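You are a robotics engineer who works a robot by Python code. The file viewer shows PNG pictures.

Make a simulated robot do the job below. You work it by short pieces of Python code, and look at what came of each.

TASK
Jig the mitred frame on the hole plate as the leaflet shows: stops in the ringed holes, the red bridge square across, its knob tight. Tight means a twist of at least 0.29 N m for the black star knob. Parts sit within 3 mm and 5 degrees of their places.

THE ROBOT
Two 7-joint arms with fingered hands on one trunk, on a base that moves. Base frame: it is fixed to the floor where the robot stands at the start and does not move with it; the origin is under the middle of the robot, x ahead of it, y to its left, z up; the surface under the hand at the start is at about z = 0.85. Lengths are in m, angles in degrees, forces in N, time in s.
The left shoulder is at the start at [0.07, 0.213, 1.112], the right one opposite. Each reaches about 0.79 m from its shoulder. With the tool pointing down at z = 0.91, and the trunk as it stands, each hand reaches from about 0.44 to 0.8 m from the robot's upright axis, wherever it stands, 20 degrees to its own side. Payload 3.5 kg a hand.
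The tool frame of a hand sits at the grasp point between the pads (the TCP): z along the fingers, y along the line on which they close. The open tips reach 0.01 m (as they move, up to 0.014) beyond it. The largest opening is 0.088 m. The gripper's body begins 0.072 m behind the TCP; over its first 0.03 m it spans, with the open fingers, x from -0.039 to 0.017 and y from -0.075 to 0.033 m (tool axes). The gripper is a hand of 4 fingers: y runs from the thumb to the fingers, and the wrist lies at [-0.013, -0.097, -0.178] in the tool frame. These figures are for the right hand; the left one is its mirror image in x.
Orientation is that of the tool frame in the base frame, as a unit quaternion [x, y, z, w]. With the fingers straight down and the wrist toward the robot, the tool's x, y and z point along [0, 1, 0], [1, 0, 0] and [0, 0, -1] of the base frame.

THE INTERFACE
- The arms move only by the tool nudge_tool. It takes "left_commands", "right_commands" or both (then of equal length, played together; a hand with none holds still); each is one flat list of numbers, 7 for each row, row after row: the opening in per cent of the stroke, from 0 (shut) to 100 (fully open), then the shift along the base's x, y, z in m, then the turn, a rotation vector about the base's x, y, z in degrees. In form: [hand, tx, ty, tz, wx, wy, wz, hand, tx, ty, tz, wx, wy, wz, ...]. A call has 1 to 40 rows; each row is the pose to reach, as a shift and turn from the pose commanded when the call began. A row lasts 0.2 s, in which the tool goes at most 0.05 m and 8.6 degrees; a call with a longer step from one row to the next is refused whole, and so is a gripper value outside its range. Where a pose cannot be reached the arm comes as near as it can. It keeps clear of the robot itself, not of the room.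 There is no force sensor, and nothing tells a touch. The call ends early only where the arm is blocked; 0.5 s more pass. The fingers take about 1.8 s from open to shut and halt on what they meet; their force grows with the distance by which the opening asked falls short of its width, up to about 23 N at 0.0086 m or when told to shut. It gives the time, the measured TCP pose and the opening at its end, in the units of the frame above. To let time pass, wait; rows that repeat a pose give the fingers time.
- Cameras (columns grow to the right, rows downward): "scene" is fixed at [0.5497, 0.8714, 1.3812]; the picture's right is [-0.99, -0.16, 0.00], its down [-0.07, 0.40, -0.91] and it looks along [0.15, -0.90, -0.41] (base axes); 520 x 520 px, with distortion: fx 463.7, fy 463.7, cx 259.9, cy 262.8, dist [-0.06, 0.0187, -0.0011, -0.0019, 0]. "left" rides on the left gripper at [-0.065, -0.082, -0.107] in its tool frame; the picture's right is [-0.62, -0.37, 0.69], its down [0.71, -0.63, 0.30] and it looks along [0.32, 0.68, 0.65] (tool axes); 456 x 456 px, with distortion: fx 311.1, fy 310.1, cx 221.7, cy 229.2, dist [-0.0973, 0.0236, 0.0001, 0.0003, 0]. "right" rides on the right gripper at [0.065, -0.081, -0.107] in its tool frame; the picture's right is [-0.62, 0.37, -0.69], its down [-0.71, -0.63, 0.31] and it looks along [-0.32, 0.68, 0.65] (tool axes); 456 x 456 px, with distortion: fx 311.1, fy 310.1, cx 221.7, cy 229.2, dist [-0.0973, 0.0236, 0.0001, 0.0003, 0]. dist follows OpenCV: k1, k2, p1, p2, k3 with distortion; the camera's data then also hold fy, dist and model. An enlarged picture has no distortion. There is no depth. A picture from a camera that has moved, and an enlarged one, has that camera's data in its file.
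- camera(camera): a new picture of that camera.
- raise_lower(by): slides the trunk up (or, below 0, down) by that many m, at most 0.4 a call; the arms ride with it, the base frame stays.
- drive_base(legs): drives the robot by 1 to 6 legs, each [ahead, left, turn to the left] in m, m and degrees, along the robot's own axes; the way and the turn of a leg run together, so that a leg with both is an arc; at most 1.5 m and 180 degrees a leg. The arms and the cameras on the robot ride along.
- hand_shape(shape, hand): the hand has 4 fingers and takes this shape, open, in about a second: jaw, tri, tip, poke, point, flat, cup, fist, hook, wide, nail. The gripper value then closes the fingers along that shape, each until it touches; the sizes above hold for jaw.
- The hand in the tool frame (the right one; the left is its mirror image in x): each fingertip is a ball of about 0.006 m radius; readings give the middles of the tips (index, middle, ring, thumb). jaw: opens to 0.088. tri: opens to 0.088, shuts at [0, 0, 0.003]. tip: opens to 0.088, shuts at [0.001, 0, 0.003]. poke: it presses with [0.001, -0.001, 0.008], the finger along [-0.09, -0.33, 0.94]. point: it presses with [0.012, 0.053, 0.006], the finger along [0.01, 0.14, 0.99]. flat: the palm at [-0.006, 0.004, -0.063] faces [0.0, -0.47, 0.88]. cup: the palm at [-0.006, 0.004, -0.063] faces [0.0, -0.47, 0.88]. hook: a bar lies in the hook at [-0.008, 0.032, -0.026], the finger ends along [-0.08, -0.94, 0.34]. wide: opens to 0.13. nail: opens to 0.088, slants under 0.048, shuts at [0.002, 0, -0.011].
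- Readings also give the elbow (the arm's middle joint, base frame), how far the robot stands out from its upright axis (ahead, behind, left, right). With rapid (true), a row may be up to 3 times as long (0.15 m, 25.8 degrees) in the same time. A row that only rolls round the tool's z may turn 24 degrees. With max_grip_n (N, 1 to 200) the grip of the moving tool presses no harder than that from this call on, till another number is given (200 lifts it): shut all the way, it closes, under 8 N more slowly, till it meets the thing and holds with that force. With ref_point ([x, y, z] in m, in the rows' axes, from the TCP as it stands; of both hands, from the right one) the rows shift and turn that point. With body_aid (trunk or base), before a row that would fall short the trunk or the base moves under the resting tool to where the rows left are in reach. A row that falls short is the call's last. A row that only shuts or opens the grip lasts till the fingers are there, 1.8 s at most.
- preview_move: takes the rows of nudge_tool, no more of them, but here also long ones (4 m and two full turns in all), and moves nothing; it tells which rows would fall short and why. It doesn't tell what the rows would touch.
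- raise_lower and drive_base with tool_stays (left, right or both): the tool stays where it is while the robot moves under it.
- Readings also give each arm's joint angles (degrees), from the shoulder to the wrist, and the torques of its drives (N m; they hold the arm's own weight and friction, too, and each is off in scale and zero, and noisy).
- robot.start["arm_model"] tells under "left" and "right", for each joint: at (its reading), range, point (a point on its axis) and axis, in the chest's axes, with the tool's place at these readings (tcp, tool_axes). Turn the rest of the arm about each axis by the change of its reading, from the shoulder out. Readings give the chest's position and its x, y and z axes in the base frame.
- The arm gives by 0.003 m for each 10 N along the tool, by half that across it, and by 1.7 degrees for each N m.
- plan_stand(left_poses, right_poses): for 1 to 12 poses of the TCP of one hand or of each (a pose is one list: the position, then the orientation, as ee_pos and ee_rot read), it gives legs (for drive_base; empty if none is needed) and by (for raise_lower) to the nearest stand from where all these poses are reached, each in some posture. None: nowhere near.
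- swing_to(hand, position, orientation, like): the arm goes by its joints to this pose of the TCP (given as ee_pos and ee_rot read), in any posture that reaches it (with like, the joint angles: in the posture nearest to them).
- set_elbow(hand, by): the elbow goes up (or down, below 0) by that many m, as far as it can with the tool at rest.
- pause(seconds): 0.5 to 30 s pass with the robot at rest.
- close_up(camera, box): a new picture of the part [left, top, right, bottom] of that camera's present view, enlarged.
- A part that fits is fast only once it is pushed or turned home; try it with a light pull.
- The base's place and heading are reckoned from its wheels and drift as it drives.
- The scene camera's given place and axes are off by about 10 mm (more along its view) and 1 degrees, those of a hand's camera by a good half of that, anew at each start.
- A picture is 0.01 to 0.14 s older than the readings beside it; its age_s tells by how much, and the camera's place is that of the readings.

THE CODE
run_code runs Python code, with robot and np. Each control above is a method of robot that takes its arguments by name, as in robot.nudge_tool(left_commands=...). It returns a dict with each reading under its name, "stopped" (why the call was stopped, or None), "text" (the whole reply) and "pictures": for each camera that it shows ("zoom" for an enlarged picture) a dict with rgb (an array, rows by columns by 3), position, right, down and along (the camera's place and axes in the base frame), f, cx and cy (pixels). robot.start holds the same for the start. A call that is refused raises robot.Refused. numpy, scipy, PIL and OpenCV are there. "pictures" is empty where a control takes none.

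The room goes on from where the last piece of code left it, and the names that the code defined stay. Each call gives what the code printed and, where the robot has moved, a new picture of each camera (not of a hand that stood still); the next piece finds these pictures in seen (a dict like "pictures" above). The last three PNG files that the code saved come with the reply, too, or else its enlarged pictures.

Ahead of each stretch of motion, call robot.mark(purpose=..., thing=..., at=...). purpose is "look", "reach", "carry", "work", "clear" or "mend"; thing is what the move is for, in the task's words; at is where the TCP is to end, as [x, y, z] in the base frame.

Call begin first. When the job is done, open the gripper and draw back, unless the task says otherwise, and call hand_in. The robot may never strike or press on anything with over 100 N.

Request:
begin()

```text
The code runs in /workdir/runs/start0.
time: 0.0
left_ee_pos: [0.5522, 0.105, 1.1395]
left_ee_rot: [0.707, 0.707, 0.0, -0.001]
left_opening: 0.0876
left_shape: jaw
left_fingertips: [[-0.0048, 0.0487, 0.0021], [0.009, 0.0505, 0.0027], [0.0225, 0.0499, 0.0001], [-0.0003, -0.0502, 0.001]]
left_joint angles: [157.6, 8.3, 36.2, 91.0, 40.7, -29.4, -8.8]
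left_joint torques: [11.26, 1.03, 2.09, -4.31, -0.25, 0.44, 0.13]
left_elbow: [0.2068, 0.2371, 1.3752]
right_ee_pos: [0.4729, -0.3077, 1.1243]
right_ee_rot: [0.707, 0.707, -0.001, -0.001]
right_opening: 0.0875
right_shape: jaw
right_fingertips: [[0.005, 0.0489, 0.0019], [-0.0094, 0.0505, 0.0029], [-0.023, 0.0503, -0.0004], [-0.0001, -0.0499, 0.0006]]
right_joint angles: [169.9, -10.0, -37.4, 111.3, -36.9, -26.0, -3.5]
right_joint torques: [8.03, -1.16, -1.4, -4.89, -0.07, 0.45, -0.19]
right_elbow: [0.1444, -0.1813, 1.3961]
trunk travel left (down, up): [-0.675, 0.165]
robot x, y, heading: [0.0001, 0.0006, -0.0]
stands out: [0.616, 0.265, 0.306, 0.359]
chest position: [0.0028, -0.0004, 1.1109]
chest axes: [[1.0, 0.0, -0.0026], [0.0, 1.0, 0.0003], [0.0026, -0.0003, 1.0]]
at 0 s; pictures: scene, right, left
```

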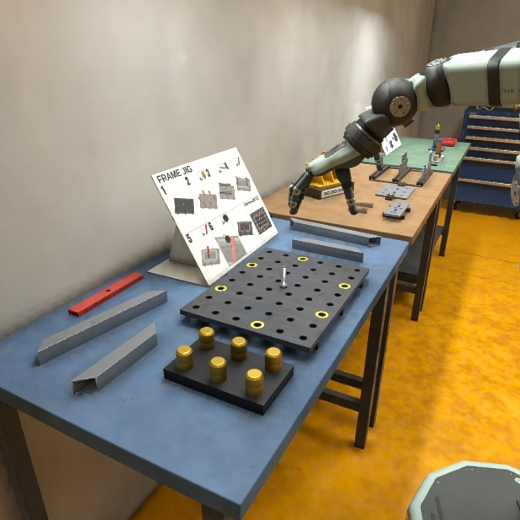

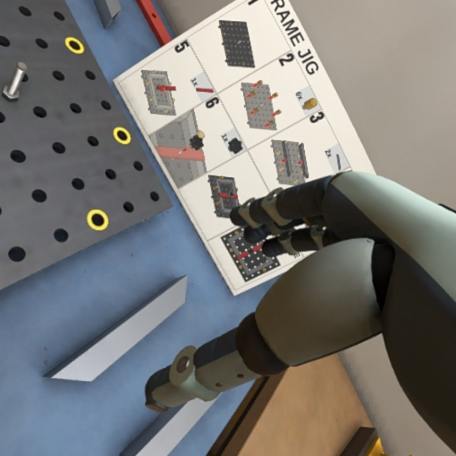

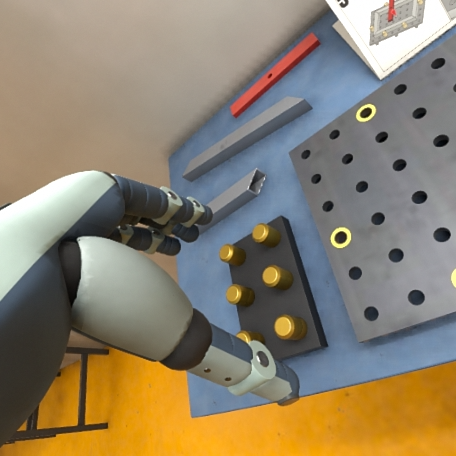

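```python
import numpy as np, cv2, json
from PIL import Image
print(robot.start.keys())
for k,v in robot.start['pictures'].items():
    print(k,{kk:vv for kk,vv in v.items() if kk!='rgb'})
print(robot.start['arm_model'])
r=robot.close_up(camera='scene',box=[145,140,285,290]); z=r['pictures']['zoom']; print({k:v for k,v in z.items() if k!='rgb'}, z['rgb'].shape)
Image.fromarray(z['rgb']).save('a.png')
r=robot.close_up(camera='right',box=[110,0,380,300]); z=r['pictures']['zoom']
Image.fromarray(z['rgb']).save('b.png')
```

```text
dict_keys(['stopped', 'text', 'time', 'left_ee_pos', 'left_ee_rot', 'left_opening', 'left_shape', 'left_fingertips', 'left_joint angles', 'left_joint torques', 'left_elbow', 'right_ee_pos', 'right_ee_rot', 'right_opening', 'right_shape', 'right_fingertips', 'right_joint angles', 'right_joint torques', 'right_elbow', 'trunk travel left (down, up)', 'robot x, y, heading', 'stands out', 'chest position', 'chest axes', 'pictures', 'arm_model'])
scene {'position': array([0.5497, 0.8714, 1.3812]), 'right': array([-0.9864, -0.1643,  0.    ]), 'down': array([-0.0668,  0.4008, -0.9137]), 'along': array([ 0.1501, -0.9013, -0.4063]), 'f': 463.7, 'cx': 259.9, 'cy': 262.8, 'fy': 463.7, 'dist': array([-0.06  ,  0.0187, -0.0011, -0.0019,  0.    ]), 'model': 'radial', 'age_s': 0.095}
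right {'position': array([ 0.3929, -0.2428,  1.2328]), 'right': array([ 0.3697, -0.6198,  0.6922]), 'down': array([-0.6311, -0.7143, -0.3026]), 'along': array([ 0.682 , -0.3249, -0.6552]), 'f': 311.1, 'cx': 221.7, 'cy': 229.2, 'fy': 310.1, 'dist': array([-0.0973,  0.0236,  0.0001,  0.0003,  0.    ]), 'model': 'radial', 'age_s': 0.108}
left {'position': array([0.47  , 0.0395, 1.2456]), 'right': array([-0.3691, -0.6206, -0.6918]), 'down': array([-0.6311,  0.7138, -0.3036]), 'along': array([ 0.6823,  0.3245, -0.6551]), 'f': 311.1, 'cx': 221.7, 'cy': 229.2, 'fy': 310.1, 'dist': array([-0.0973,  0.0236,  0.0001,  0.0003,  0.    ]), 'model': 'radial', 'age_s': 0.085}
{'left': {'at': [157.58, 8.26, 36.24, 90.97, 40.72, -29.41, -8.84], 'range': [[-66.0, 170.0], [-23.0, 147.0], [-147.0, 147.0], [2.0, 144.0], [-84.0, 84.0], [-115.0, 115.0], [-172.0, 172.0]], 'point': [[0.0671, 0.1458, 0.0003], [0.0671, 0.2133, 0.0003], [0.1003, 0.226, 0.0813], [0.2003, 0.2388, 0.2639], [0.3826, 0.1125, 0.2366], [0.4487, 0.118, 0.2077], [0.482, 0.118, 0.1639]], 'axis': [[0.0, -1.0, 0.0003], [-0.9254, 0.0001, 0.379], [-0.3751, -0.1439, -0.9158], [0.5032, 0.798, -0.3315], [0.3881, 0.1341, 0.9118], [0.1223, -0.9881, 0.0932], [-0.6052, 0.0002, 0.7961]], 'slides': [False, False, False, False, False, False, False], 'tcp': [0.5463, 0.1053, 0.0303], 'tool_axes': [[0.0, 1.0, -0.0003], [1.0, 0.0, 0.0042], [0.0042, -0.0003, -1.0]]}, 'right': {'at': [169.93, -10.02, -37.42, 111.32, -36.87, -25.98, -3.53], 'range': [[-66.0, 170.0], [-23.0, 147.0], [-147.0, 147.0], [2.0, 144.0], [-84.0, 84.0], [-115.0, 115.0], [-172.0, 172.0]], 'point': [[0.0671, -0.145, 0.0004], [0.0671, -0.2125, 0.0004], [0.0821, -0.1971, 0.0863], [0.1403, -0.1784, 0.2857], [0.3049, -0.3175, 0.2266], [0.3694, -0.3195, 0.194], [0.4027, -0.3195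, 0.1502]], 'axis': [[0.0, -1.0, 0.0003], [0.985, -0.0001, -0.1723], [0.1697, 0.1744, 0.9699], [0.5747, 0.782, -0.2411], [-0.4491, 0.0551, -0.8918], [-0.0493, -0.9981, -0.0368], [0.6052, -0.0005, -0.7961]], 'slides': [False, False, False, False, False, False, False], 'tcp': [0.467, -0.307, 0.0166], 'tool_axes': [[0.0003, 1.0, -0.0005], [1.0, -0.0003, 0.0042], [0.0042, -0.0005, -1.0]]}}
{'position': array([0.5497, 0.8714, 1.3812]), 'right': array([-0.9864, -0.1643,  0.    ]), 'down': array([-0.0668,  0.4008, -0.9137]), 'along': array([ 0.1501, -0.9013, -0.4063]), 'f': 1599.3, 'cx': 415.5, 'cy': 425.8, 'age_s': 0.095} (520, 520, 3)
at 0 s; pictures: a.png, b.png
```

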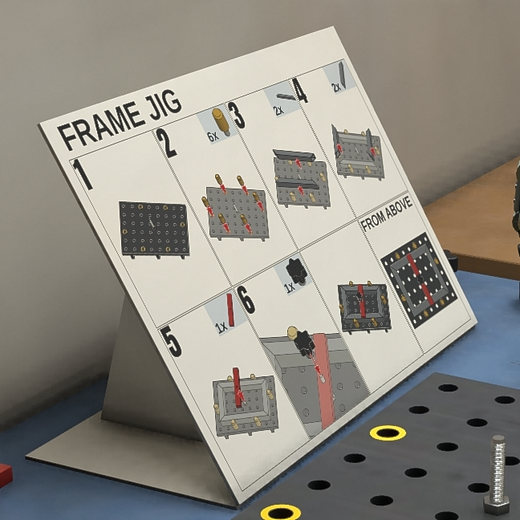

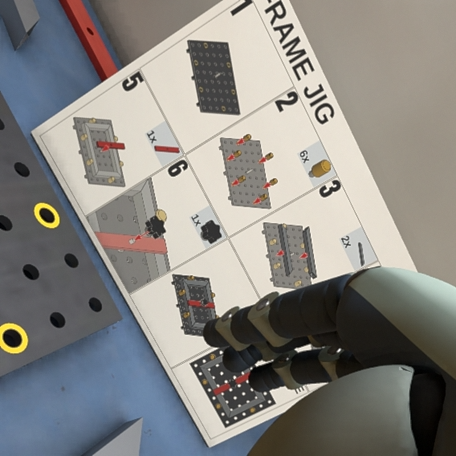

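```python
def zoom(cam,box,name=None):
    r=robot.close_up(camera=cam,box=list(box)); z=r['pictures']['zoom']
    if name: Image.fromarray(z['rgb']).save(name)
    return z
def mont(zs,name,cols=2):
    ims=[z['rgb'] if isinstance(z,dict) else z for z in zs]
    h=max(i.shape[0] for i in ims); w=max(i.shape[1] for i in ims)
    rows=(len(ims)+cols-1)//cols
    M=np.zeros((rows*h,cols*w,3),np.uint8)
    for k,i in enumerate(ims):
        M[(k//cols)*h:(k//cols)*h+i.shape[0],(k%cols)*w:(k%cols)*w+i.shape[1]]=i
    Image.fromarray(M).save(name)
zs=[zoom('scene',b) for b in ([188,165,228,205],[212,160,257,205],[238,195,280,237],[208,215,252,259])]
mont(zs,'a.png')
zs=[zoom('right',b) for b in ([230,65,325,160],[260,120,355,215],[125,50,220,145],[145,105,250,210])]
zs=[np.rot90(z['rgb']) for z in zs]
mont(zs,'b.png')
zs=[zoom('right',b) for b in ([190,165,265,240],[210,210,295,295])]
zs=[np.rot90(z['rgb']) for z in zs]
mont(zs,'c.png')
```

```text
at 0 s; pictures: a.png, b.png, c.png
```

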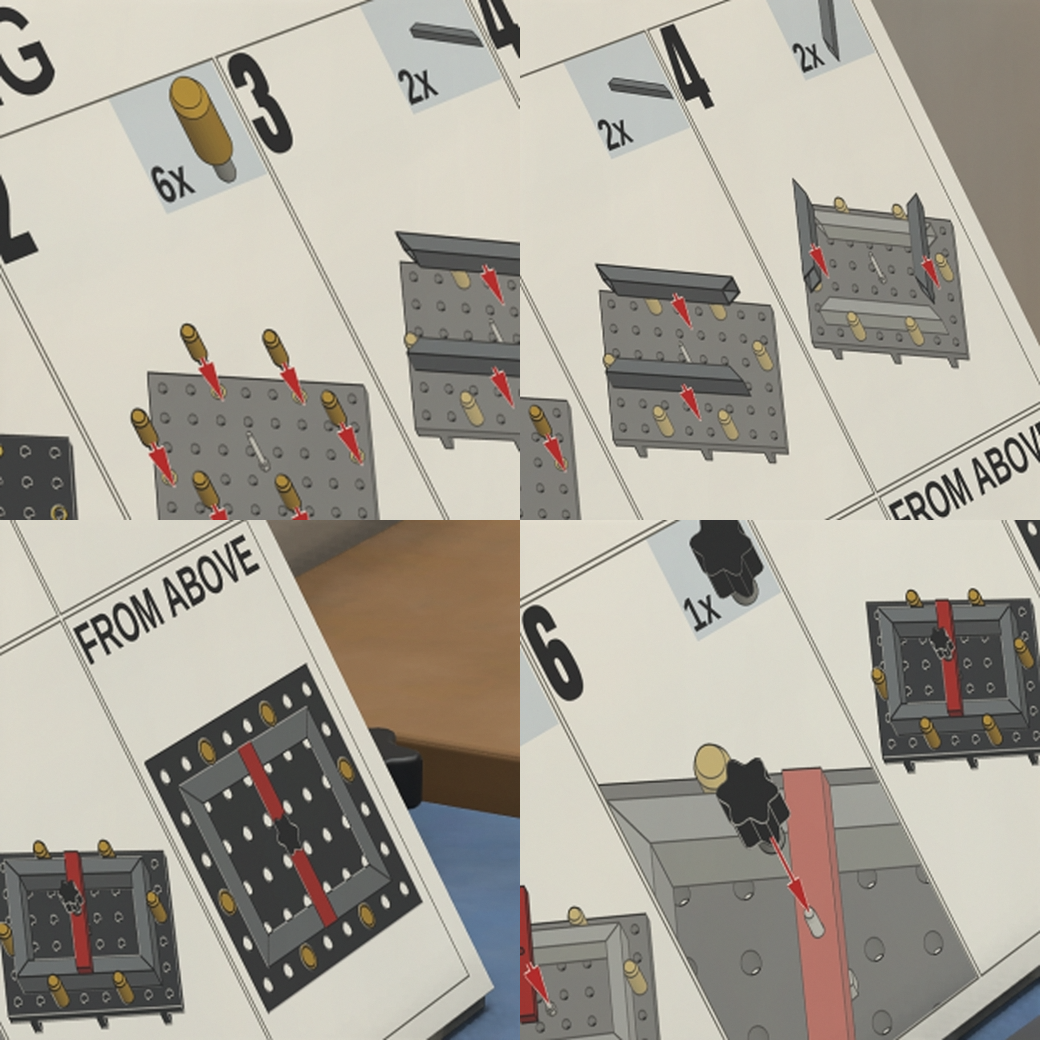

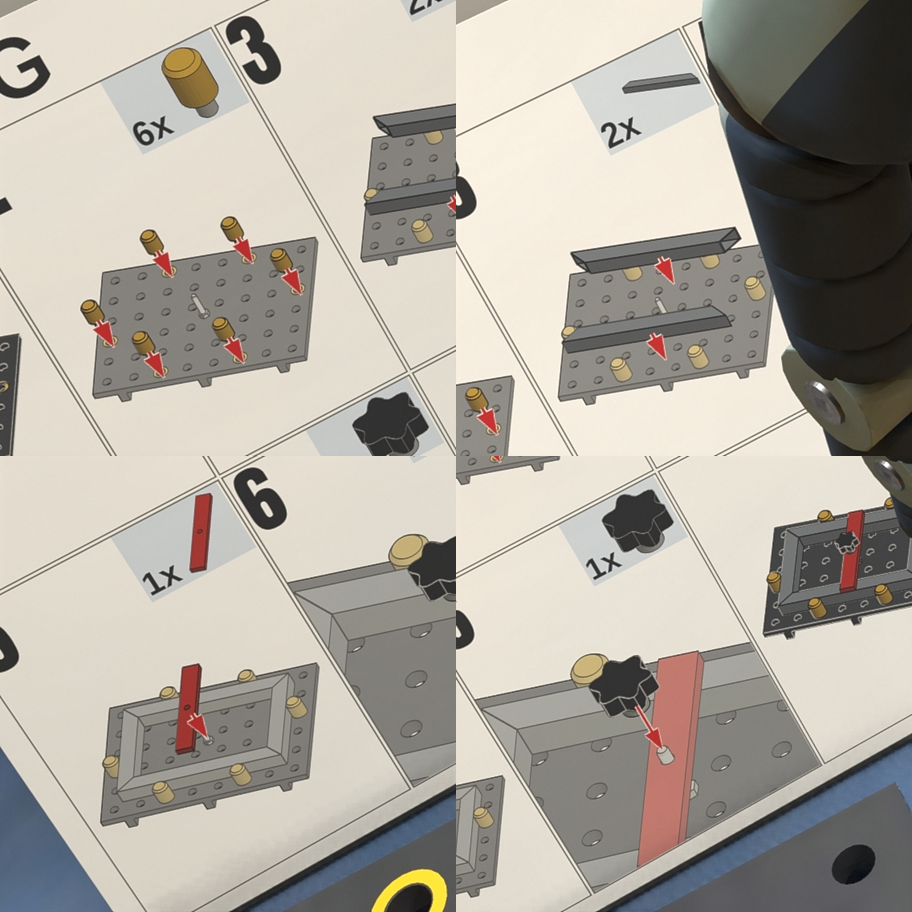

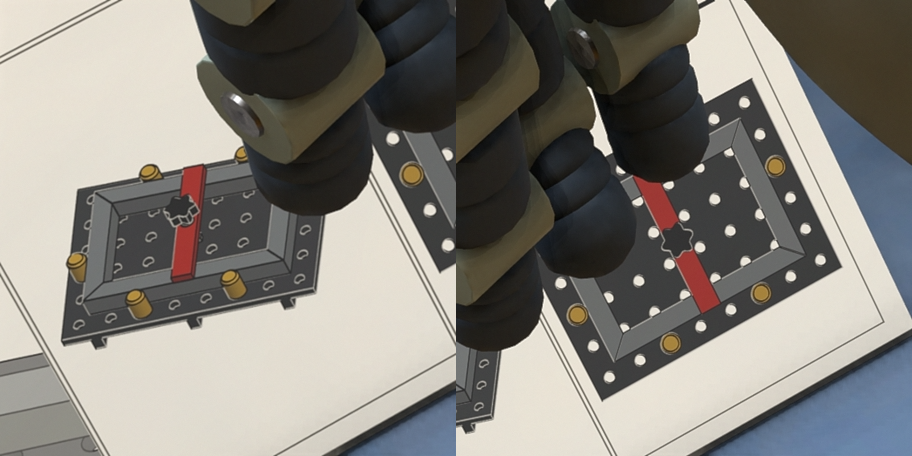

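```python
Z={}
Z['plate']=zoom('scene',[175,205,375,405],'a.png')
Z['rack']=zoom('scene',[155,305,305,455],'b.png')
Z['left']=zoom('scene',[20,255,180,415],'c.png')
```

```text
at 0 s; pictures: a.png, b.png, c.png
```

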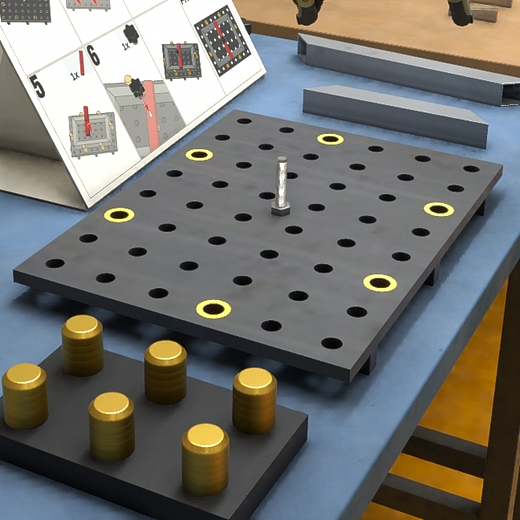

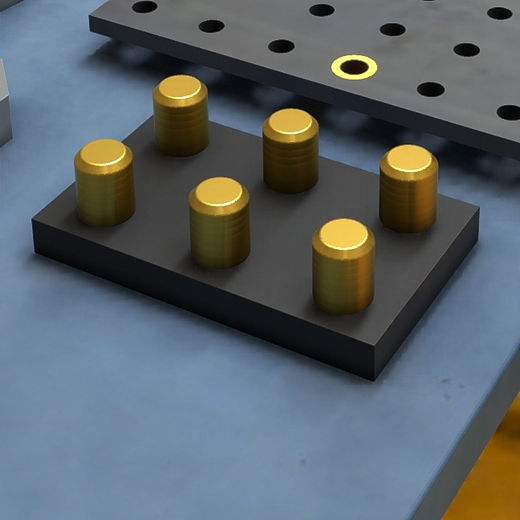

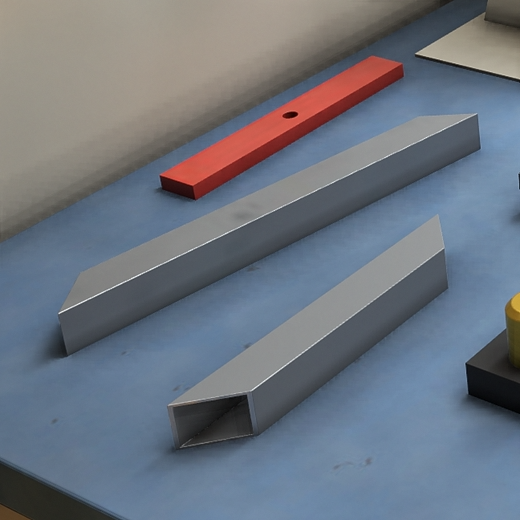

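```python
Z['far']=zoom('scene',[270,170,390,290],'a.png')
Z['knob']=zoom('scene',[255,195,315,255],'b.png')
Z['rfar']=zoom('right',[0,200,256,456],'c.png')
```

```text
at 0 s; pictures: a.png, b.png, c.png
```

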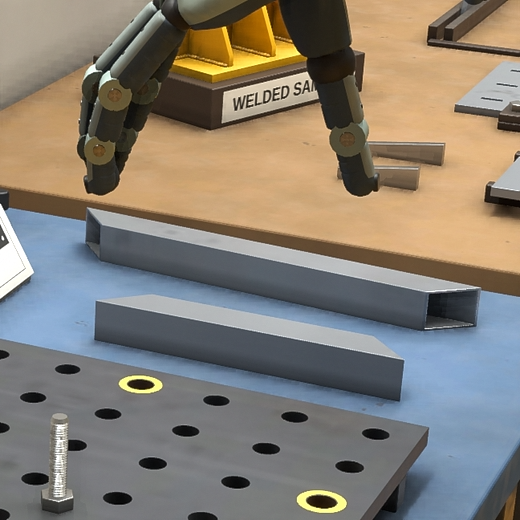

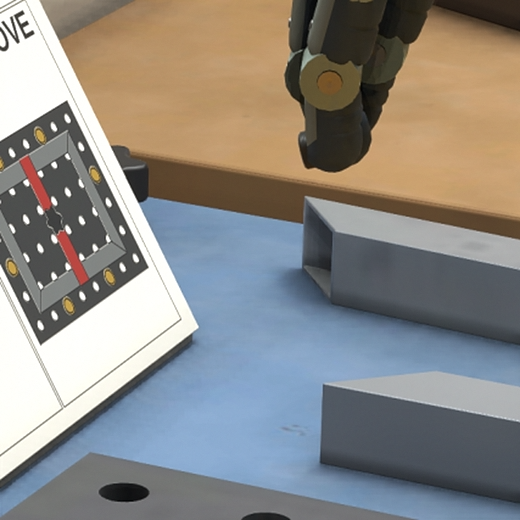

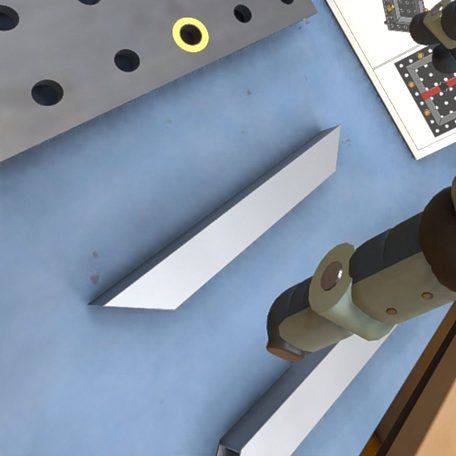

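```python
from scipy.spatial.transform import Rotation as Rot
from scipy.optimize import least_squares
def camR(p): return np.array([p['right'],p['down'],p['along']]).T
def ray(p,uv):
    uv=np.array(uv,float).reshape(-1,2)
    fy=p.get('fy',p['f'])
    if 'dist' in p and p['dist'] is not None:
        K=np.array([[p['f'],0,p['cx']],[0,fy,p['cy']],[0,0,1.]])
        n=cv2.undistortPointsIter(uv.reshape(-1,1,2),K,np.array(p['dist'],float),None,None,(3,50,1e-9)).reshape(-1,2)
    else: n=np.c_[(uv[:,0]-p['cx'])/p['f'],(uv[:,1]-p['cy'])/fy]
    d=np.c_[n,np.ones(len(n))]@camR(p).T
    return d/np.linalg.norm(d,axis=1)[:,None]
def onz(p,uv,z):
    d=ray(p,uv); o=np.array(p['position']); t=(z-o[2])/d[:,2]
    return o+d*t[:,None]
def proj(p,X):
    X=np.array(X,float).reshape(-1,3); c=(X-p['position'])@camR(p)
    x=c[:,0]/c[:,2]; y=c[:,1]/c[:,2]
    if 'dist' in p:
        k1,k2,p1,p2,k3=p['dist']; r2=x*x+y*y; f=1+k1*r2+k2*r2*r2+k3*r2**3
        x,y=x*f+2*p1*x*y+p2*(r2+2*x*x), y*f+p1*(r2+2*y*y)+2*p2*x*y
    return np.c_[x*p['f']+p['cx'],y*p.get('fy',p['f'])+p['cy']]
def tri(obs):
    A=np.zeros((3,3));b=np.zeros(3)
    for p,uv in obs:
        d=ray(p,uv)[0]; M=np.eye(3)-np.outer(d,d); A+=M; b+=M@p['position']
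    X=np.linalg.solve(A,b)
    return X,[round(float(np.linalg.norm(np.cross(X-p['position'],ray(p,uv)[0]))),4) for p,uv in obs]
np.set_printoptions(precision=4,suppress=True,linewidth=150)
P0=robot.start['pictures']
print(tri([(P0['scene'],(252,265)),(P0['right'],(122,135.5))]))
print(tri([(P0['scene'],(302,259)),(P0['right'],(97.5,220))]))
print(tri([(P0['scene'],(220.5,288)),(P0['right'],(74.5,45)),(P0['left'],(366,113))]))
print(tri([(P0['scene'],(257,324.5)),(P0['left'],(341,238))]))
print(tri([(P0['scene'],(283.5,267)),(P0['right'],(22,66))]))
Z['lplate']=zoom('left',[256,30,456,350],'a.png')
Z['lrack']=zoom('left',[190,190,370,370],'b.png')
Z['ltubes']=zoom('left',[150,20,370,240],'c.png')
for k in Z: print(k,Z[k]['rgb'].shape,Z[k]['f'],Z[k]['cx'],Z[k]['cy'])
```

```text
(array([ 0.742 , -0.2004,  0.8829]), [0.01, 0.01])
(array([ 0.6153, -0.2648,  0.8815]), [0.0118, 0.0118])
(array([ 0.7874, -0.06  ,  0.8843]), [0.0119, 0.0093, 0.0067])
(array([0.6811, 0.0791, 0.8829]), [0.0076, 0.0076])
(array([ 0.6471, -0.087 ,  0.9364]), [0.0097, 0.0097])
plate (520, 520, 3) 1194.5 219.9 149.4
rack (520, 520, 3) 1580.7 362.7 -144.1
left (520, 520, 3) 1467.7 773.1 26.2
far (520, 520, 3) 1992.1 -43.7 401.6
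knob (520, 520, 3) 4009.5 42.3 587.1
rfar (456, 456, 3) 507.8 396.3 50.2
lplate (456, 456, 3) 409.1 117.6 285.8
lrack (456, 456, 3) 757.3 79.4 97.8
ltubes (456, 456, 3) 604.9 147.7 434.4
at 0 s; pictures: a.png, b.png, c.png
```

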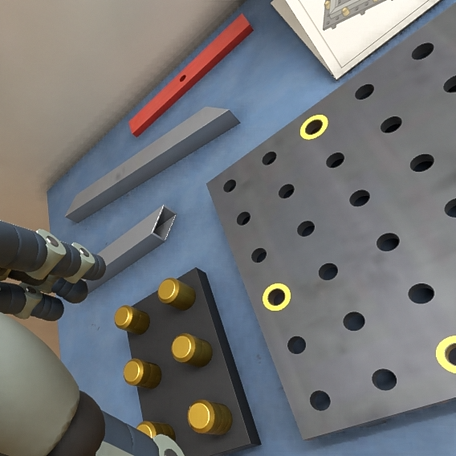

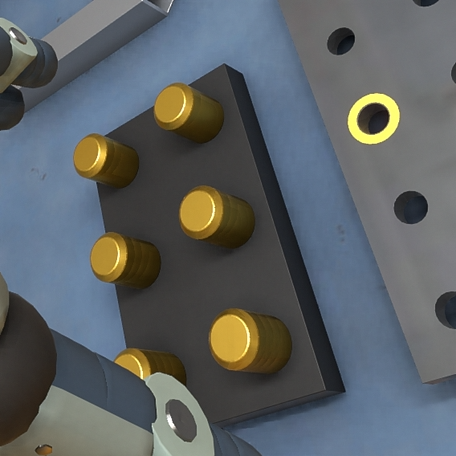

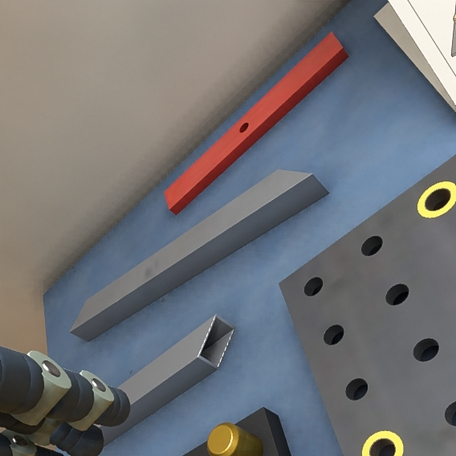

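```python
def Rz(a):
    a=np.radians(a); c,s=np.cos(a),np.sin(a); return np.array([[c,-s,0],[s,c,0],[0,0,1.]])
# plate: a (far direction) , b (left direction); hole(i,j): i=0 left..7 right ; j=0 near..5 far
def hole(pl,i,j):
    x,y,z,yaw,pitch=pl
    return np.array([x,y,z])+Rz(yaw)@np.array([(j-2.5)*pitch,(3.5-i)*pitch,0])
RING=[(0,2),(2,0),(2,5),(5,0),(5,5),(7,3)]
def homog(pairs):
    src=np.array([p[0] for p in pairs],np.float32); dst=np.array([p[1] for p in pairs],np.float32)
    return cv2.findHomography(src,dst)[0]
def Hp(H,pts):
    return cv2.perspectiveTransform(np.array(pts,np.float64).reshape(-1,1,2),H).reshape(-1,2)
def find_hole(img,H,i,j,ring=False,dbg=None):
    # radial edge search in the plate's rectified coordinates; returns pixel of centre, radius(grid units), rms
    g=img.astype(np.float32).mean(2) if not ring else img[:,:,0].astype(np.float32)-0*img[:,:,2]
    c=np.array([i,j],float)
    for it in range(3):
        ang=np.linspace(0,2*np.pi,48,endpoint=False); rr=np.linspace(0.05,0.22,69) if not ring else np.linspace(0.17,0.32,61)
        pts=c[None,None,:]+rr[None,:,None]*np.stack([np.cos(ang),np.sin(ang)],1)[:,None,:]
        uv=Hp(H,pts.reshape(-1,2)).reshape(len(ang),len(rr),2).astype(np.float32)
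        if uv.min()<1 or uv[...,0].max()>img.shape[1]-2 or uv[...,1].max()>img.shape[0]-2: return None
        v=cv2.remap(g,uv[...,0],uv[...,1],cv2.INTER_LINEAR)
        v=cv2.GaussianBlur(v,(7,1),1.5)
        d=np.gradient(v,axis=1)*(-1 if ring else 1)
        k=d[:,2:-2].argmax(1)+2; r=[]
        for a_,kk in enumerate(k):
            w=np.clip(d[a_,max(kk-4,0):kk+5],0,None)**2; r.append((w*rr[max(kk-4,0):kk+5]).sum()/(w.sum()+1e-9))
        r=np.array(r); e=c+r[:,None]*np.stack([np.cos(ang),np.sin(ang)],1)
        s=least_squares(lambda q:np.linalg.norm(e-q[:2],axis=1)-q[2],[*c,np.median(r)],loss='cauchy',f_scale=0.004)
        c=s.x[:2]
        if np.linalg.norm(c-[i,j])>0.2: return None
    res=np.abs(s.fun)
    return Hp(H,[c])[0],s.x[2],np.percentile(res,75)
def holes_in(p,H,maxres=0.008):
    out={}
    for it in range(2):
        out={}
        for i in range(8):
            for j in range(6):
                f=find_hole(p['rgb'],H,i,j,(i,j) in RING)
                if f is not None and f[2]<maxres: out[(i,j)]=f
        if len(out)>=6:
            H2=cv2.findHomography(np.array(list(out.keys()),np.float32),np.array([v[0] for v in out.values()],np.float32),cv2.RANSAC,2.0)[0]
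            if H2 is not None: H=H2
    return out
Z['splate']=zoom('scene',[175,200,375,400])
Z['rplate']=zoom('right',[0,0,180,280])
Z['lplate']=zoom('left',[280,40,456,350])
pl0=[0.6471,-0.087,0.883,-18,0.05]
def H_from(p,pl):
    ij=[(0,0),(7,0),(0,5),(7,5),(3,2)]
    return homog([(k,proj(p,hole(pl,*k))[0]) for k in ij])
def conv(pa,uv,pb):
    return proj(pb,pa['position']+ray(pa,uv))
Hs=homog([((0,5),(55,263)),((0,0),(332,343)),((7,5),(244,121)),((7,0),(471,169)),((2,5),(119,215)),((5,0),(439,209))])
hs=holes_in(Z['plate'],Hs)
Hr=homog([(k,conv(P0['right'],v,Z['rplate'])[0]) for k,v in [((2,5),(74.5,45)),((5,5),(122,135.5)),((7,3),(97.5,220)),((7,1),(17,254)),((7,5),(155,197))]])
hr=holes_in(Z['rplate'],Hr)
Hl=homog([(k,conv(P0['left'],v,Z['lplate'])[0]) for k,v in [((2,5),(366,113)),((0,2),(341,238)),((0,5),(305,155)),((0,0),(372,314)),((1,0),(416,298))]])
hl=holes_in(Z['lplate'],Hl)
ims=[]
for p,h in ((Z['plate'],hs),(Z['rplate'],hr),(Z['lplate'],hl)):
    im=p['rgb'].copy()
    for k,v in h.items(): cv2.circle(im,tuple(np.round(v[0]*16).astype(int)),24,(255,0,0),-1,cv2.LINE_AA,4)
    ims.append(im); print(len(h),np.median([v[1] for k,v in h.items() if k not in RING]),[v[1] for k,v in h.items() if k in RING])
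mont(ims,'a.png',3)
```

```text
42 0.15687587319505517 [np.float64(0.2728003220876311), np.float64(0.2739615022362656), np.float64(0.2743590145922705), np.float64(0.2747370311837), np.float64(0.27693833031164844)]
25 0.15697724567087518 [np.float64(0.2726463650490286), np.float64(0.27411533953750994), np.float64(0.2707102059484697)]
21 0.15847072139573545 [np.float64(0.272939351069728), np.float64(0.27461072126911157)]
at 0 s; pictures: a.png
```

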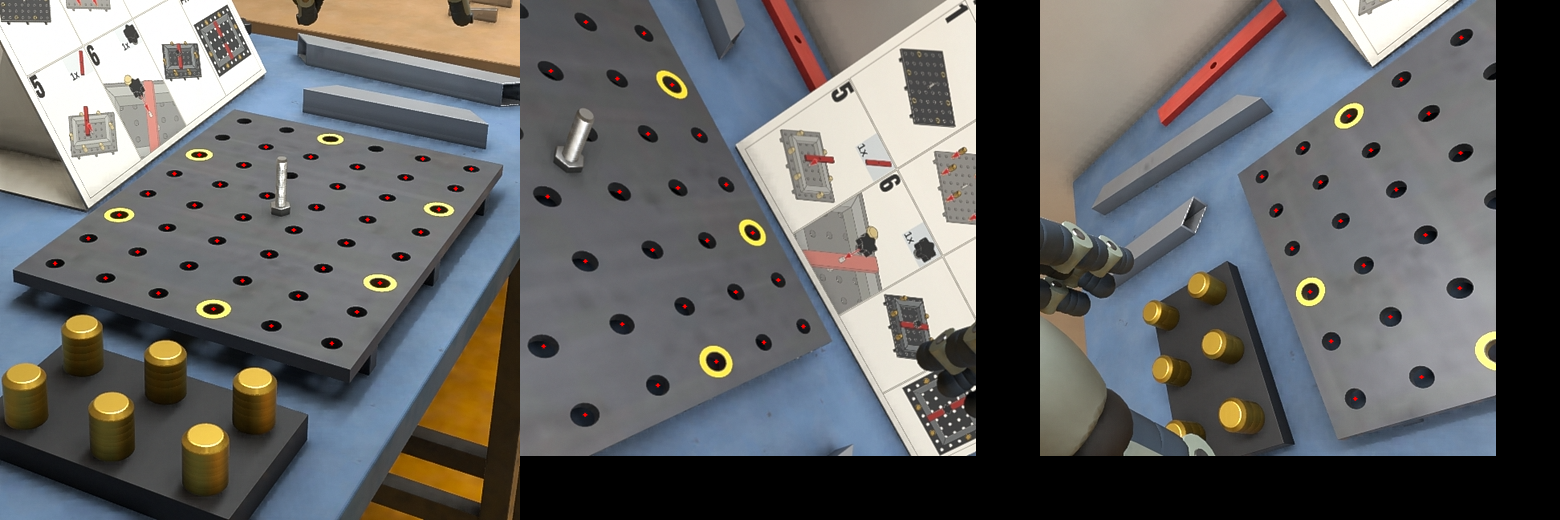

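```python
CAL={'scene':np.zeros(6),'left':np.zeros(6),'right':np.zeros(6)}
def corr(p,c):
    q=dict(p); R=camR(p); q['position']=np.array(p['position'])+R@c[:3]
    R2=R@Rot.from_rotvec(c[3:]).as_matrix(); q['right'],q['down'],q['along']=R2.T
    return q
def C(p,cam): return corr(p,CAL[cam])
OBS=[('scene',Z['plate'],hs),('right',Z['rplate'],hr),('left',Z['lplate'],hl)]
def ba(OBS,freepitch=False):
    cams=['scene','left','right']
    def f(x):
        pl=list(x[:4])+[x[4]]
        res=[(x[4]-0.05)/(0.002 if freepitch else 1e-6)]
        for n,cn in enumerate(cams):
            c=x[5+6*n:11+6*n]; s=(0.008,0.012) if cn=='scene' else (0.004,0.007)
            res+=list(c[:3]/s[0])+list(c[3:]/s[1])
        for m,(cn,p,h) in enumerate(OBS):
            n=cams.index(cn); e=x[23+6*m:29+6*m]
            res+=list(e[:3]/(0.0004 if cn!='scene' else 1e-5))+list(e[3:]/(0.0015 if cn!='scene' else 1e-5))
            q=corr(corr(p,x[5+6*n:11+6*n]),e)
            X=np.array([hole(pl,*k) for k in h]); uv=np.array([v[0] for v in h.values()])
            res+=list(((proj(q,X)-uv)/0.3).ravel())
        return np.array(res)
    x0=np.r_[pl0,np.zeros(18+6*len(OBS))]
    s=least_squares(f,x0,x_scale=np.r_[.01,.01,.01,1,.001,np.ones(18+6*len(OBS))*.01],loss='soft_l1',f_scale=2)
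    cov=np.linalg.inv(s.jac.T@s.jac)
    print('plate',s.x[:5],'sd',np.sqrt(np.diag(cov))[:5],'rms',np.sqrt(np.mean(s.fun**2)))
    for n,cn in enumerate(cams): print(cn,s.x[5+6*n:8+6*n]*1000,np.degrees(s.x[8+6*n:11+6*n]))
    return s.x
x=ba(OBS,True)
x=ba(OBS)
PL=x[:5].copy()
for n,cn in enumerate(['scene','left','right']): CAL[cn]=x[5+6*n:11+6*n].copy()
```

```text
plate [  0.6364  -0.0925   0.8833 -18.9543   0.05  ] sd [0.0032 0.003  0.004  0.2517 0.0004] rms 0.2693295557268551
scene [ 4.977   2.3703 -0.7522] [-0.2052  0.7008 -0.199 ]
left [-1.2285 -0.917  -0.8305] [-0.5964  0.256   0.0798]
right [-0.5152 -0.0979  1.3504] [-0.2348  0.564  -0.0526]
plate [  0.6363  -0.0924   0.8836 -18.954    0.05  ] sd [0.0028 0.0028 0.0027 0.252  0.    ] rms 0.2694055030214015
scene [ 5.1506  2.2144 -0.1955] [-0.2052  0.7005 -0.1991]
left [-1.2122 -0.9208 -0.8557] [-0.5966  0.256   0.0796]
right [-0.596  -0.2434  1.3075] [-0.2345  0.5637 -0.0527]
at 0 s; pictures: none, as the robot has not moved
```

```python
S=lambda k:C(Z[k],'scene'); L=lambda k:C(Z[k],'left'); Rr=lambda k:C(Z[k],'right')
def toP(X): return (np.array(X)-PL[:3])@Rz(PL[3])
def frP(X): return np.array(X)@Rz(PL[3]).T+PL[:3]
def show(n,obs):
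    X,e=tri(obs); print(n,X,'plate',toP(X),e); return X
# stops tops
st=[((180.5,87),(172,105)),((291,122),(201,211)),((409,158.5),(233,339)),((103.5,152),(89,156)),((219,191.5),(106,258))]
for a,b in st: show('stop',[(S('rack'),a),(L('lrack'),b)])
show('rack corner top',[(S('rack'),(480,207)),(L('lrack'),(329,392))])
show('rack corner bot',[(S('rack'),(479,238)),(L('lrack'),(345,391))])
# tubes left
show('long tip top near plate',[(S('left'),(477,113)),(L('ltubes'),(312,173))])
show('long tip bot near plate',[(S('left'),(481,148)),(L('ltubes'),(329,192))])
show('long in top near plate',[(S('left'),(420,116)),(L('ltubes'),(278,170))])
show('long tip top left',[(S('left'),(58,315)),(L('ltubes'),(70,331))])
show('long tip bot left',[(S('left'),(67,356)),(L('ltubes'),(87,340))])
show('long in top left',[(S('left'),(81,272)),(L('ltubes'),(86,299))])
show('short tip top',[(S('left'),(439,214)),(L('ltubes'),(216,314))])
show('short in top',[(S('left'),(444,248)),(L('ltubes'),(198,357))])
show('short in bot',[(S('left'),(448,288)),(L('ltubes'),(218,368))])
show('bridge hole',[(S('left'),(290,115)),(L('ltubes'),(244,127))])
show('bridge c1',[(S('left'),(403,64)),(L('ltubes'),(343,46))])
show('bridge c2',[(S('left'),(372,56)),(L('ltubes'),(331,32))])
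show('bridge c3',[(S('left'),(194,185)),(L('ltubes'),(168,209))])
show('bridge c4',[(S('left'),(160,176)),(L('ltubes'),(165,194))])
show('rshort tip far',[(S('far'),(95,302)),(Rr('rfar'),(339,126))])
show('rshort tip near',[(S('far'),(404,360)),(Rr('rfar'),(104,306))])
show('rshort tip near bot',[(S('far'),(401,400)),(Rr('rfar'),(89,305))])
show('rshort in near',[(S('far'),(374,336)),(Rr('rfar'),(177,309))])
show('rshort in far',[(S('far'),(155,294)),(Rr('rfar'),(336,169))])
show('stud top',[(S('far'),(59,417)),(Rr('rplate'),(64,117))])
for k in RING: print(k,hole(PL,*k))
```

```text
stop [0.7531 0.1572 0.908 ] plate [0.0294 0.274  0.0244] [0.0004, 0.0004]
stop [0.6871 0.1792 0.9072] plate [-0.0402  0.2734  0.0236] [0.0004, 0.0004]
stop [0.6209 0.2023 0.9077] plate [-0.1103  0.2738  0.0241] [0.0005, 0.0005]
stop [0.7756 0.2236 0.9079] plate [0.0291 0.3442 0.0243] [0.001, 0.001]
stop [0.7095 0.2468 0.9084] plate [-0.0409  0.3446  0.0248] [0.0006, 0.0006]
rack corner top [0.5844 0.1891 0.8723] plate [-0.1405  0.2493 -0.0113] [0.0005, 0.0005]
rack corner bot [0.5849 0.1892 0.8528] plate [-0.14    0.2497 -0.0308] [0.0004, 0.0004]
long tip top near plate [ 0.9011 -0.0353  0.8812] plate [ 0.2319  0.1401 -0.0023] [0.0001, 0.0001]
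long tip bot near plate [ 0.9005 -0.0353  0.8525] plate [ 0.2314  0.1398 -0.0311] [0.0005, 0.0005]
long in top near plate [ 0.9396 -0.0228  0.8815] plate [ 0.2643  0.1643 -0.0021] [0.0001, 0.0001]
long tip top left [1.055  0.2416 0.8795] plate [ 0.2875  0.4519 -0.0041] [0.0004, 0.0004]
long tip bot left [1.0553 0.2421 0.852 ] plate [ 0.2877  0.4525 -0.0316] [0.0013, 0.0013]
long in top left [1.0653 0.2018 0.8816] plate [ 0.3102  0.4176 -0.002 ] [0.0004, 0.0004]
short tip top [0.8783 0.1025 0.8812] plate [ 0.1656  0.263  -0.0024] [0.0003, 0.0003]
short in top [0.8609 0.1398 0.8806] plate [ 0.137   0.2925 -0.003 ] [0.0001, 0.0001]
short in bot [0.8614 0.1393 0.8512] plate [ 0.1376  0.2922 -0.0324] [0.0004, 0.0004]
bridge hole [ 1.0515 -0.0419  0.8628] plate [ 0.3763  0.1827 -0.0207] [0.0002, 0.0002]
bridge c1 [ 1.0027 -0.142   0.8627] plate [ 0.3627  0.0721 -0.0209] [0.0009, 0.0009]
bridge c2 [ 1.0322 -0.1501  0.8631] plate [ 0.3932  0.074  -0.0205] [0.0002, 0.0002]
bridge c3 [1.0687 0.0682 0.8644] plate [ 0.3568  0.2924 -0.0192] [0.0007, 0.0007]
bridge c4 [1.0988 0.0589 0.8619] plate [ 0.3883  0.2933 -0.0217] [0.0007, 0.0007]
rshort tip far [ 0.644  -0.4121  0.8789] plate [ 0.1111 -0.2999 -0.0047] [0.0004, 0.0004]
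rshort tip near [ 0.4385 -0.3415  0.8804] plate [-0.1061 -0.2999 -0.0032] [0.0003, 0.0003]
rshort tip near bot [ 0.438  -0.3416  0.8523] plate [-0.1066 -0.3    -0.0313] [0.0007, 0.0007]
rshort in near [ 0.4571 -0.3795  0.8808] plate [-0.0762 -0.3297 -0.0028] [0.0012, 0.0012]
rshort in far [ 0.6053 -0.4276  0.883 ] plate [ 0.0796 -0.3271 -0.0005] [0.0017, 0.0017]
stud top [ 0.6356 -0.093   0.9359] plate [-0.0005 -0.0008  0.0523] [0.0009, 0.0009]
(0, 2) [0.6695 0.0812 0.8836]
(2, 0) [0.5424 0.0191 0.8836]
(2, 5) [ 0.7789 -0.0621  0.8836]
(5, 0) [ 0.4937 -0.1227  0.8836]
(5, 5) [ 0.7301 -0.2039  0.8836]
(7, 3) [ 0.6031 -0.266   0.8836]
at 0 s; pictures: none, as the robot has not moved
```

```python
Z['low']=zoom('scene',[260,240,520,520],'a.png')
Z['all']=zoom('scene',[0,0,520,520])
sc=C(P0['scene'],'scene')
for n,uv in dict(frontleft=(246,516),frontright=(409,242),backleft=(0,389),back=(120,283),back2=(0,343)).items(): print(n,toP(onz(sc,uv,0.852)))
for n,uv in dict(leg=(360,447),leg2=(371,427),leg3=(415,320)).items(): print(n,toP(onz(sc,uv,0.0)))
for n,uv in dict(tipfar=(88,208),infar=(101,224),innear=(427,292),tipnear=(480,288)).items(): print('rlong',n,toP(onz(S('far'),uv,0.882)))
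for n,uv in dict(tip=(168,405),inn=(251,391)).items(): print('lshort',n,toP(onz(S('left'),uv,0.882)))
for z in (0.875,0.885,0.895): print('knob',z,toP(onz(S('knob'),(125,155),z)))
for n,uv in dict(bl=(208,287),br=(278,233)).items(): print('leaflet',n,toP(onz(sc,uv,0.856)))
X=show('leaflet bl',[(sc,(208,287)),(C(P0['right'],'right'),(112,81))])
X=show('leaflet br',[(sc,(278,233)),(C(P0['right'],'right'),(234,296))])
print('robot',toP([0,0,0]))
Z['stud']=zoom('scene',[270,260,300,290]); Z['rstud']=zoom('right',[0,55,50,105])
mont([Z['stud'],Z['rstud']],'b.png')
```

```text
frontleft [[-0.2048  0.5401 -0.0316]]
frontright [[-0.1901 -0.5246 -0.0316]]
backleft [[ 0.2892  0.5332 -0.0316]]
back [[ 0.3959  0.1226 -0.0316]]
back2 [[ 0.4178  0.4429 -0.0316]]
leg [[-0.1338 -0.481  -0.8836]]
leg2 [[-0.142  -0.6066 -0.8836]]
leg3 [[-0.1352 -1.5596 -0.8836]]
rlong tipfar [[ 0.1962 -0.4747 -0.0016]]
rlong infar [[ 0.1717 -0.4448 -0.0016]]
rlong innear [[-0.0866 -0.4235 -0.0016]]
rlong tipnear [[-0.1172 -0.4494 -0.0016]]
lshort tip [[ 0.165   0.4808 -0.0016]]
lshort inn [[ 0.1357  0.4518 -0.0016]]
knob 0.875 [[ 0.2912 -0.5065 -0.0086]]
knob 0.885 [[ 0.2775 -0.479   0.0014]]
knob 0.895 [[ 0.2638 -0.4515  0.0114]]
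leaflet bl [[ 0.1847  0.0399 -0.0276]]
leaflet br [[ 0.1992 -0.386  -0.0276]]
leaflet bl [ 0.8257 -0.1206  0.8529] plate [ 0.1884  0.0348 -0.0307] [0.0001, 0.0001]
leaflet br [ 0.6997 -0.5228  0.8561] plate [ 0.1997 -0.3865 -0.0275] [0.0004, 0.0004]
robot [-0.6318 -0.1193 -0.8836]
at 0 s; pictures: a.png, b.png
```

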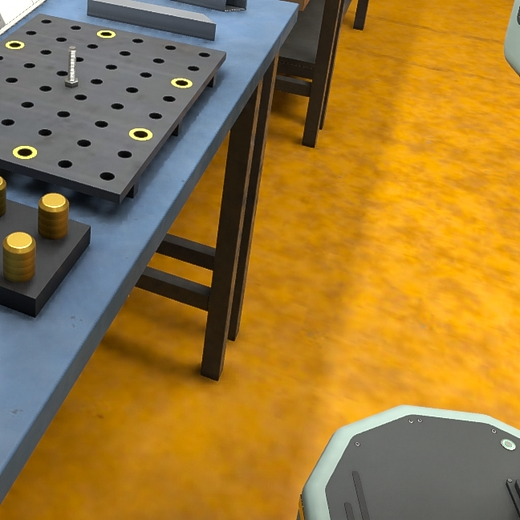

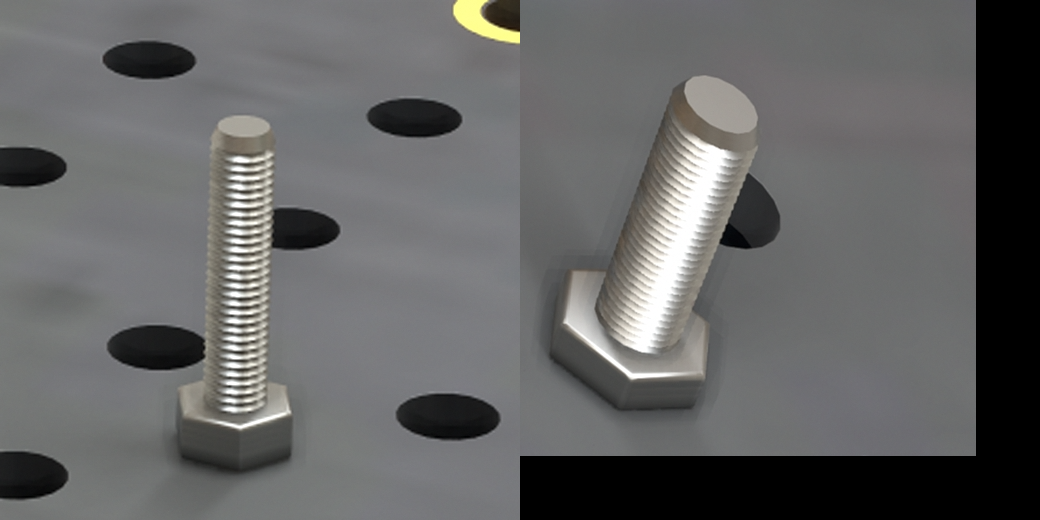

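```python
AM=robot.start['arm_model']
def fk(side,q,full=False):
    m=AM[side]; R=np.eye(3); t=np.zeros(3); pts=[];axs=[]
    for k in range(7):
        a=np.array(m['axis'][k]); a=a/np.linalg.norm(a); p=np.array(m['point'][k])
        pts.append(R@p+t); axs.append(R@a)
        Rk=Rot.from_rotvec(a*np.radians(q[k]-m['at'][k])).as_matrix()
        t=R@(p-Rk@p)+t; R=R@Rk
    T=np.array(m['tool_axes']).T; u,_,vt=np.linalg.svd(T); T=u@vt
    if full: return R@np.array(m['tcp'])+t,R@T,np.array(pts),np.array(axs)
    return R@np.array(m['tcp'])+t,R@T
R0=np.array([[0,1,0],[1,0,0],[0,0,-1.]]).T
def Rtool(h,pitch=0,roll=0):  # heading h (deg) of tool y ; pitch>0 fingers point forward
    return Rz(h)@Rot.from_euler('y',-pitch,degrees=True).as_matrix()@Rot.from_euler('x',roll,degrees=True).as_matrix()@R0
def ik(side,p,R,q0,iters=60,center=0.05):
    rg=np.array(AM[side]['range']); q=np.array(q0,float)
    for it in range(iters):
        x,Rc,pts,axs=fk(side,q,True)
        e=np.r_[p-x,0.3*Rot.from_matrix(R@Rc.T).as_rotvec()]
        J=np.r_[np.cross(axs,x-pts).T,0.3*axs.T]
        lo=q-rg[:,0]; hi=rg[:,1]-q
        g=np.radians(np.clip(25-lo,0,None)-np.clip(25-hi,0,None))*center*(it<iters-10)*4
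        Jp=J.T@np.linalg.inv(J@J.T+1e-4*np.eye(6))
        dq=Jp@e+(np.eye(7)-Jp@J)@g
        dq*=min(1,0.3/(np.abs(dq).max()+1e-9))
        q=np.clip(q+np.degrees(dq),rg[:,0],rg[:,1])
    x,Rc=fk(side,q)
    return q,np.linalg.norm(p-x),np.degrees(np.linalg.norm(Rot.from_matrix(R@Rc.T).as_rotvec())),min((q-rg[:,0]).min(),(rg[:,1]-q).min())
def test(side,stand,poses,q0=None,verbose=True):
    # stand = plate x,y,heading,chest z ; poses in plate frame (x,y,z,heading)
    q=np.array(AM[side]['at']) if q0 is None else q0; out=[]
    for n,(x,y,z,h,*pt) in poses:
        p=Rz(-stand[2])@(np.array([x-stand[0],y-stand[1],z+PL[2]-stand[3]]))
        q2,e,er,mg=ik(side,p,Rtool(h-stand[2],*pt),q)
        if verbose: print(f'{n:10s} err {e*1000:5.1f} {er:4.1f} margin {mg:5.1f}',np.round(q2).astype(int),'elbow',np.round(fk(side,q2,True)[2][3],2))
        out.append((e,er,mg)); 
        if e<0.003: q=q2
    return out
print(fk('left',AM['left']['at']))
stops=[('r1',(-0.11,0.274,0.012,0)),('r2',(-0.11,0.344,0.012,0)),('r3',(0.03,0.344,0.012,0)),('h02',(-0.025,0.175,0.024,0)),('h20',(-0.125,0.075,0.024,-10)),('h25',(0.125,0.075,0.024,-10)),('h50',(-0.125,-0.075,0.024,-30)),('h55',(0.125,-0.075,0.024,-30)),('h73',(0.025,-0.175,0.024,-30))]
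for st_ in [(-0.56,0.0,0,1.111),(-0.55,0.1,-15,1.111),(-0.50,0.05,-10,1.2)]:
    print(st_); test('left',st_,stops)
```

```text
(array([0.5463, 0.1053, 0.0303]), array([[ 0.    ,  1.    ,  0.0042],
       [ 1.    ,  0.    , -0.0003],
       [-0.0003,  0.0042, -1.    ]]))
(-0.56, 0.0, 0, 1.111)
r1         err   0.0  0.0 margin  13.7 [147  48  18 130  35  20 -28] elbow [0.2  0.43 0.16]
r2         err   0.0  0.0 margin  20.0 [150  73  25 124  49  16 -49] elbow [0.14 0.49 0.07]
r3         err   0.0  0.0 margin  43.8 [126  47  33  90  32   0 -47] elbow [0.25 0.42 0.11]
h02        err   0.0  0.0 margin  32.9 [128  31  43 111  46  14 -16] elbow [0.29 0.35 0.15]
h20        err   0.0  0.0 margin  14.2 [129  20  54 130  54  21   4] elbow [0.3  0.29 0.17]
h25        err   0.0  0.0 margin  27.7 [109   5  48  55  39 -10 -37] elbow [0.35 0.22 0.08]
h50        err   0.0  0.0 margin  25.0 [122   2  64 111  49  15 -11] elbow [0.32 0.2  0.15]
h55        err   0.0  0.0 margin   2.1 [100 -21  19  23  11 -38 -21] elbow [0.34 0.1  0.02]
h73        err   1.6  0.2 margin   0.0 [108 -23  54  46  41 -13 -35] elbow [0.32 0.08 0.06]
(-0.55, 0.1, -15, 1.111)
r1         err  17.8  2.5 margin   0.0 [151  48  21 144  54  29   3] elbow [0.19 0.42 0.17]
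r2         err   1.4  0.2 margin   0.0 [161  23 -29 144  -5  26 -24] elbow [0.18 0.34 0.24]
r3         err   0.0  0.0 margin  24.9 [145  20 -18 113  -3   9 -13] elbow [0.25 0.32 0.21]
h02        err   0.0  0.0 margin  19.7 [147   2   9 124  19  12  18] elbow [0.25 0.22 0.23]
h20        err   0.0  0.0 margin  10.3 [143   1  42 134  45  15  32] elbow [0.26 0.2  0.22]
h25        err   0.0  0.0 margin  29.6 [121   7  28  74  30  -8 -10] elbow [0.33 0.23 0.13]
h50        err   0.0  0.0 margin  19.9 [125  -3  60 108  53  12   5] elbow [0.31 0.17 0.16]
h55        err   0.0  0.0 margin  13.5 [103  -9  44  35  37 -21 -38] elbow [0.35 0.15 0.05]
h73        err   0.0  0.0 margin   2.2 [104 -21  58  38  51  -8 -36] elbow [0.33 0.09 0.05]
(-0.5, 0.05, -10, 1.2)
r1         err   9.3  1.2 margin   0.0 [136  56   6 144  29  51 -26] elbow [0.2  0.46 0.1 ]
r2         err   0.0  0.0 margin   3.4 [147  46 -32 141 -17  39 -54] elbow [0.19 0.44 0.15]
r3         err   0.0  0.0 margin  30.1 [134  34 -12 114  -3  21 -28] elbow [0.26 0.39 0.15]
h02        err   0.0  0.0 margin  14.9 [130   9  13 129  24  34  14] elbow [0.31 0.25 0.17]
h20        err   0.0  0.0 margin   4.7 [120  -2  44 139  62  38  45] elbow [0.33 0.18 0.13]
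h25        err   0.0  0.0 margin  37.7 [110  15  39  85  34  12 -18] elbow [0.35 0.27 0.08]
h50        err   0.0  0.0 margin  18.5 [108  -5  62 116  62  33   9] elbow [0.35 0.16 0.08]
h55        err   0.0  0.0 margin  23.4 [ 98   0  56  59  37   3 -43] elbow [0.36 0.19 0.02]
h73        err   0.0  0.0 margin  12.6 [ 91 -10  74  62  53  20 -39] elbow [ 0.35  0.13 -0.  ]
at 0 s; pictures: none, as the robot has not moved
```

```python
import itertools,time
def score(side,stand,poses):
    o=test(side,stand,poses,verbose=False)
    return min((mg if e<0.001 else -e*1000) for e,er,mg in o)
t=time.time()
stops=[('r1',(-0.11,0.274,0.012,0)),('r2',(-0.11,0.344,0.012,0)),('r3',(0.03,0.344,0.012,0)),('h20',(-0.125,0.075,0.024,-10)),('h20u',(-0.125,0.075,0.1,-10)),('h50',(-0.125,-0.075,0.024,-20)),('h55',(0.125,-0.075,0.024,-25)),('h73',(0.025,-0.175,0.024,-30)),('h73u',(0.025,-0.175,0.11,-30))]
res=[]
for st_ in itertools.product([-0.56,-0.53,-0.50],[-0.1,-0.03,0.04],[0,-12],[1.111]):
    res.append((round(score('left',st_,stops),1),st_))
print(sorted(res)[::-1][:8],time.time()-t)
```

```text
[(np.float64(7.8), (-0.56, -0.03, 0, 1.111)), (np.float64(6.0), (-0.56, -0.1, 0, 1.111)), (np.float64(5.0), (-0.53, -0.03, 0, 1.111)), (np.float64(3.4), (-0.56, 0.04, -12, 1.111)), (np.float64(0.8), (-0.56, -0.03, -12, 1.111)), (np.float64(-6.5), (-0.56, -0.1, -12, 1.111)), (np.float64(-8.1), (-0.53, -0.1, 0, 1.111)), (np.float64(-11.0), (-0.5, -0.03, 0, 1.111))] 5.045302152633667
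at 0 s; pictures: none, as the robot has not moved
```

```python
pts={'r1':(-0.11,0.274,0.012),'r2':(-0.11,0.344,0.012),'r3':(0.03,0.344,0.012),'h20':(-0.125,0.075,0.024),'h50':(-0.125,-0.075,0.024),'h55':(0.125,-0.075,0.024),'h73':(0.025,-0.175,0.024)}
for st_ in [(-0.54,-0.03,0,1.111),(-0.54,0.0,-8,1.111),(-0.52,-0.03,0,1.17),(-0.52,-0.08,5,1.15),(-0.56,-0.03,-8,1.111)]:
    print(st_)
    for n,p in pts.items():
        row=[]
        for h in (-60,-45,-30,-15,0,15,30):
            o=test('left',st_,[(n,(*p,h))],verbose=False)[0]
            row.append(round(o[2] if o[0]<0.001 else -o[0]*1000))
        print('  ',n,row)
```

```text
(-0.54, -0.03, 0, 1.111)
   r1 [16, 11, 9, 13, 12, 10, 10]
   r2 [12, 9, 12, 12, 9, 7, 15]
   r3 [50, 43, 39, 35, 34, 35, 37]
   h20 [16, 12, 8, 7, 7, 10, 15]
   h50 [26, 23, 23, 20, 13, 6, -2]
   h55 [13, 15, 14, 10, 2, -72, -142]
   h73 [13, 12, 9, 4, -30, -118, -188]
(-0.54, 0.0, -8, 1.111)
   r1 [13, 16, 12, 7, 2, 2, 3]
   r2 [17, 20, 21, 16, 11, 8, 6]
   r3 [36, 29, 24, 22, 23, 25, 29]
   h20 [10, 6, 3, 2, 3, 6, 11]
   h50 [23, 20, 21, 21, 14, 7, 1]
   h55 [23, 23, 21, 17, 11, 1, -86]
   h73 [18, 17, 14, 9, 1, -83, -162]
(-0.52, -0.03, 0, 1.17)
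   r1 [24, 19, 16, 14, 10, 9, 9]
   r2 [19, 17, 18, 19, 17, 15, 14]
   r3 [55, 49, 45, 42, 41, 41, 43]
   h20 [14, 10, 7, 6, 6, 9, 13]
   h50 [24, 22, 22, 17, 8, 1, -9]
   h55 [16, 17, 16, 13, 7, -41, -133]
   h73 [14, 13, 11, 6, -10, -95, -184]
(-0.52, -0.08, 5, 1.15)
   r1 [27, 22, 19, 18, 17, 15, 14]
   r2 [28, 20, 15, 14, 14, 16, 21]
   r3 [49, 55, 50, 46, 43, 43, 44]
   h20 [18, 13, 9, 6, 6, 7, 11]
   h50 [23, 19, 18, 19, 14, 6, 0]
   h55 [16, 17, 16, 14, 9, -6, -110]
   h73 [16, 15, 13, 9, 3, -50, -134]
(-0.56, -0.03, -8, 1.111)
   r1 [11, 16, 17, 14, 9, 8, 9]
   r2 [15, 19, 20, 21, 19, 15, 8]
   r3 [43, 36, 30, 27, 26, 28, 31]
   h20 [14, 10, 6, 4, 5, 7, 11]
   h50 [23, 20, 19, 21, 19, 12, 6]
   h55 [25, 25, 23, 20, 14, 4, -51]
   h73 [21, 20, 17, 13, 6, -36, -127]
at 0 s; pictures: none, as the robot has not moved
```

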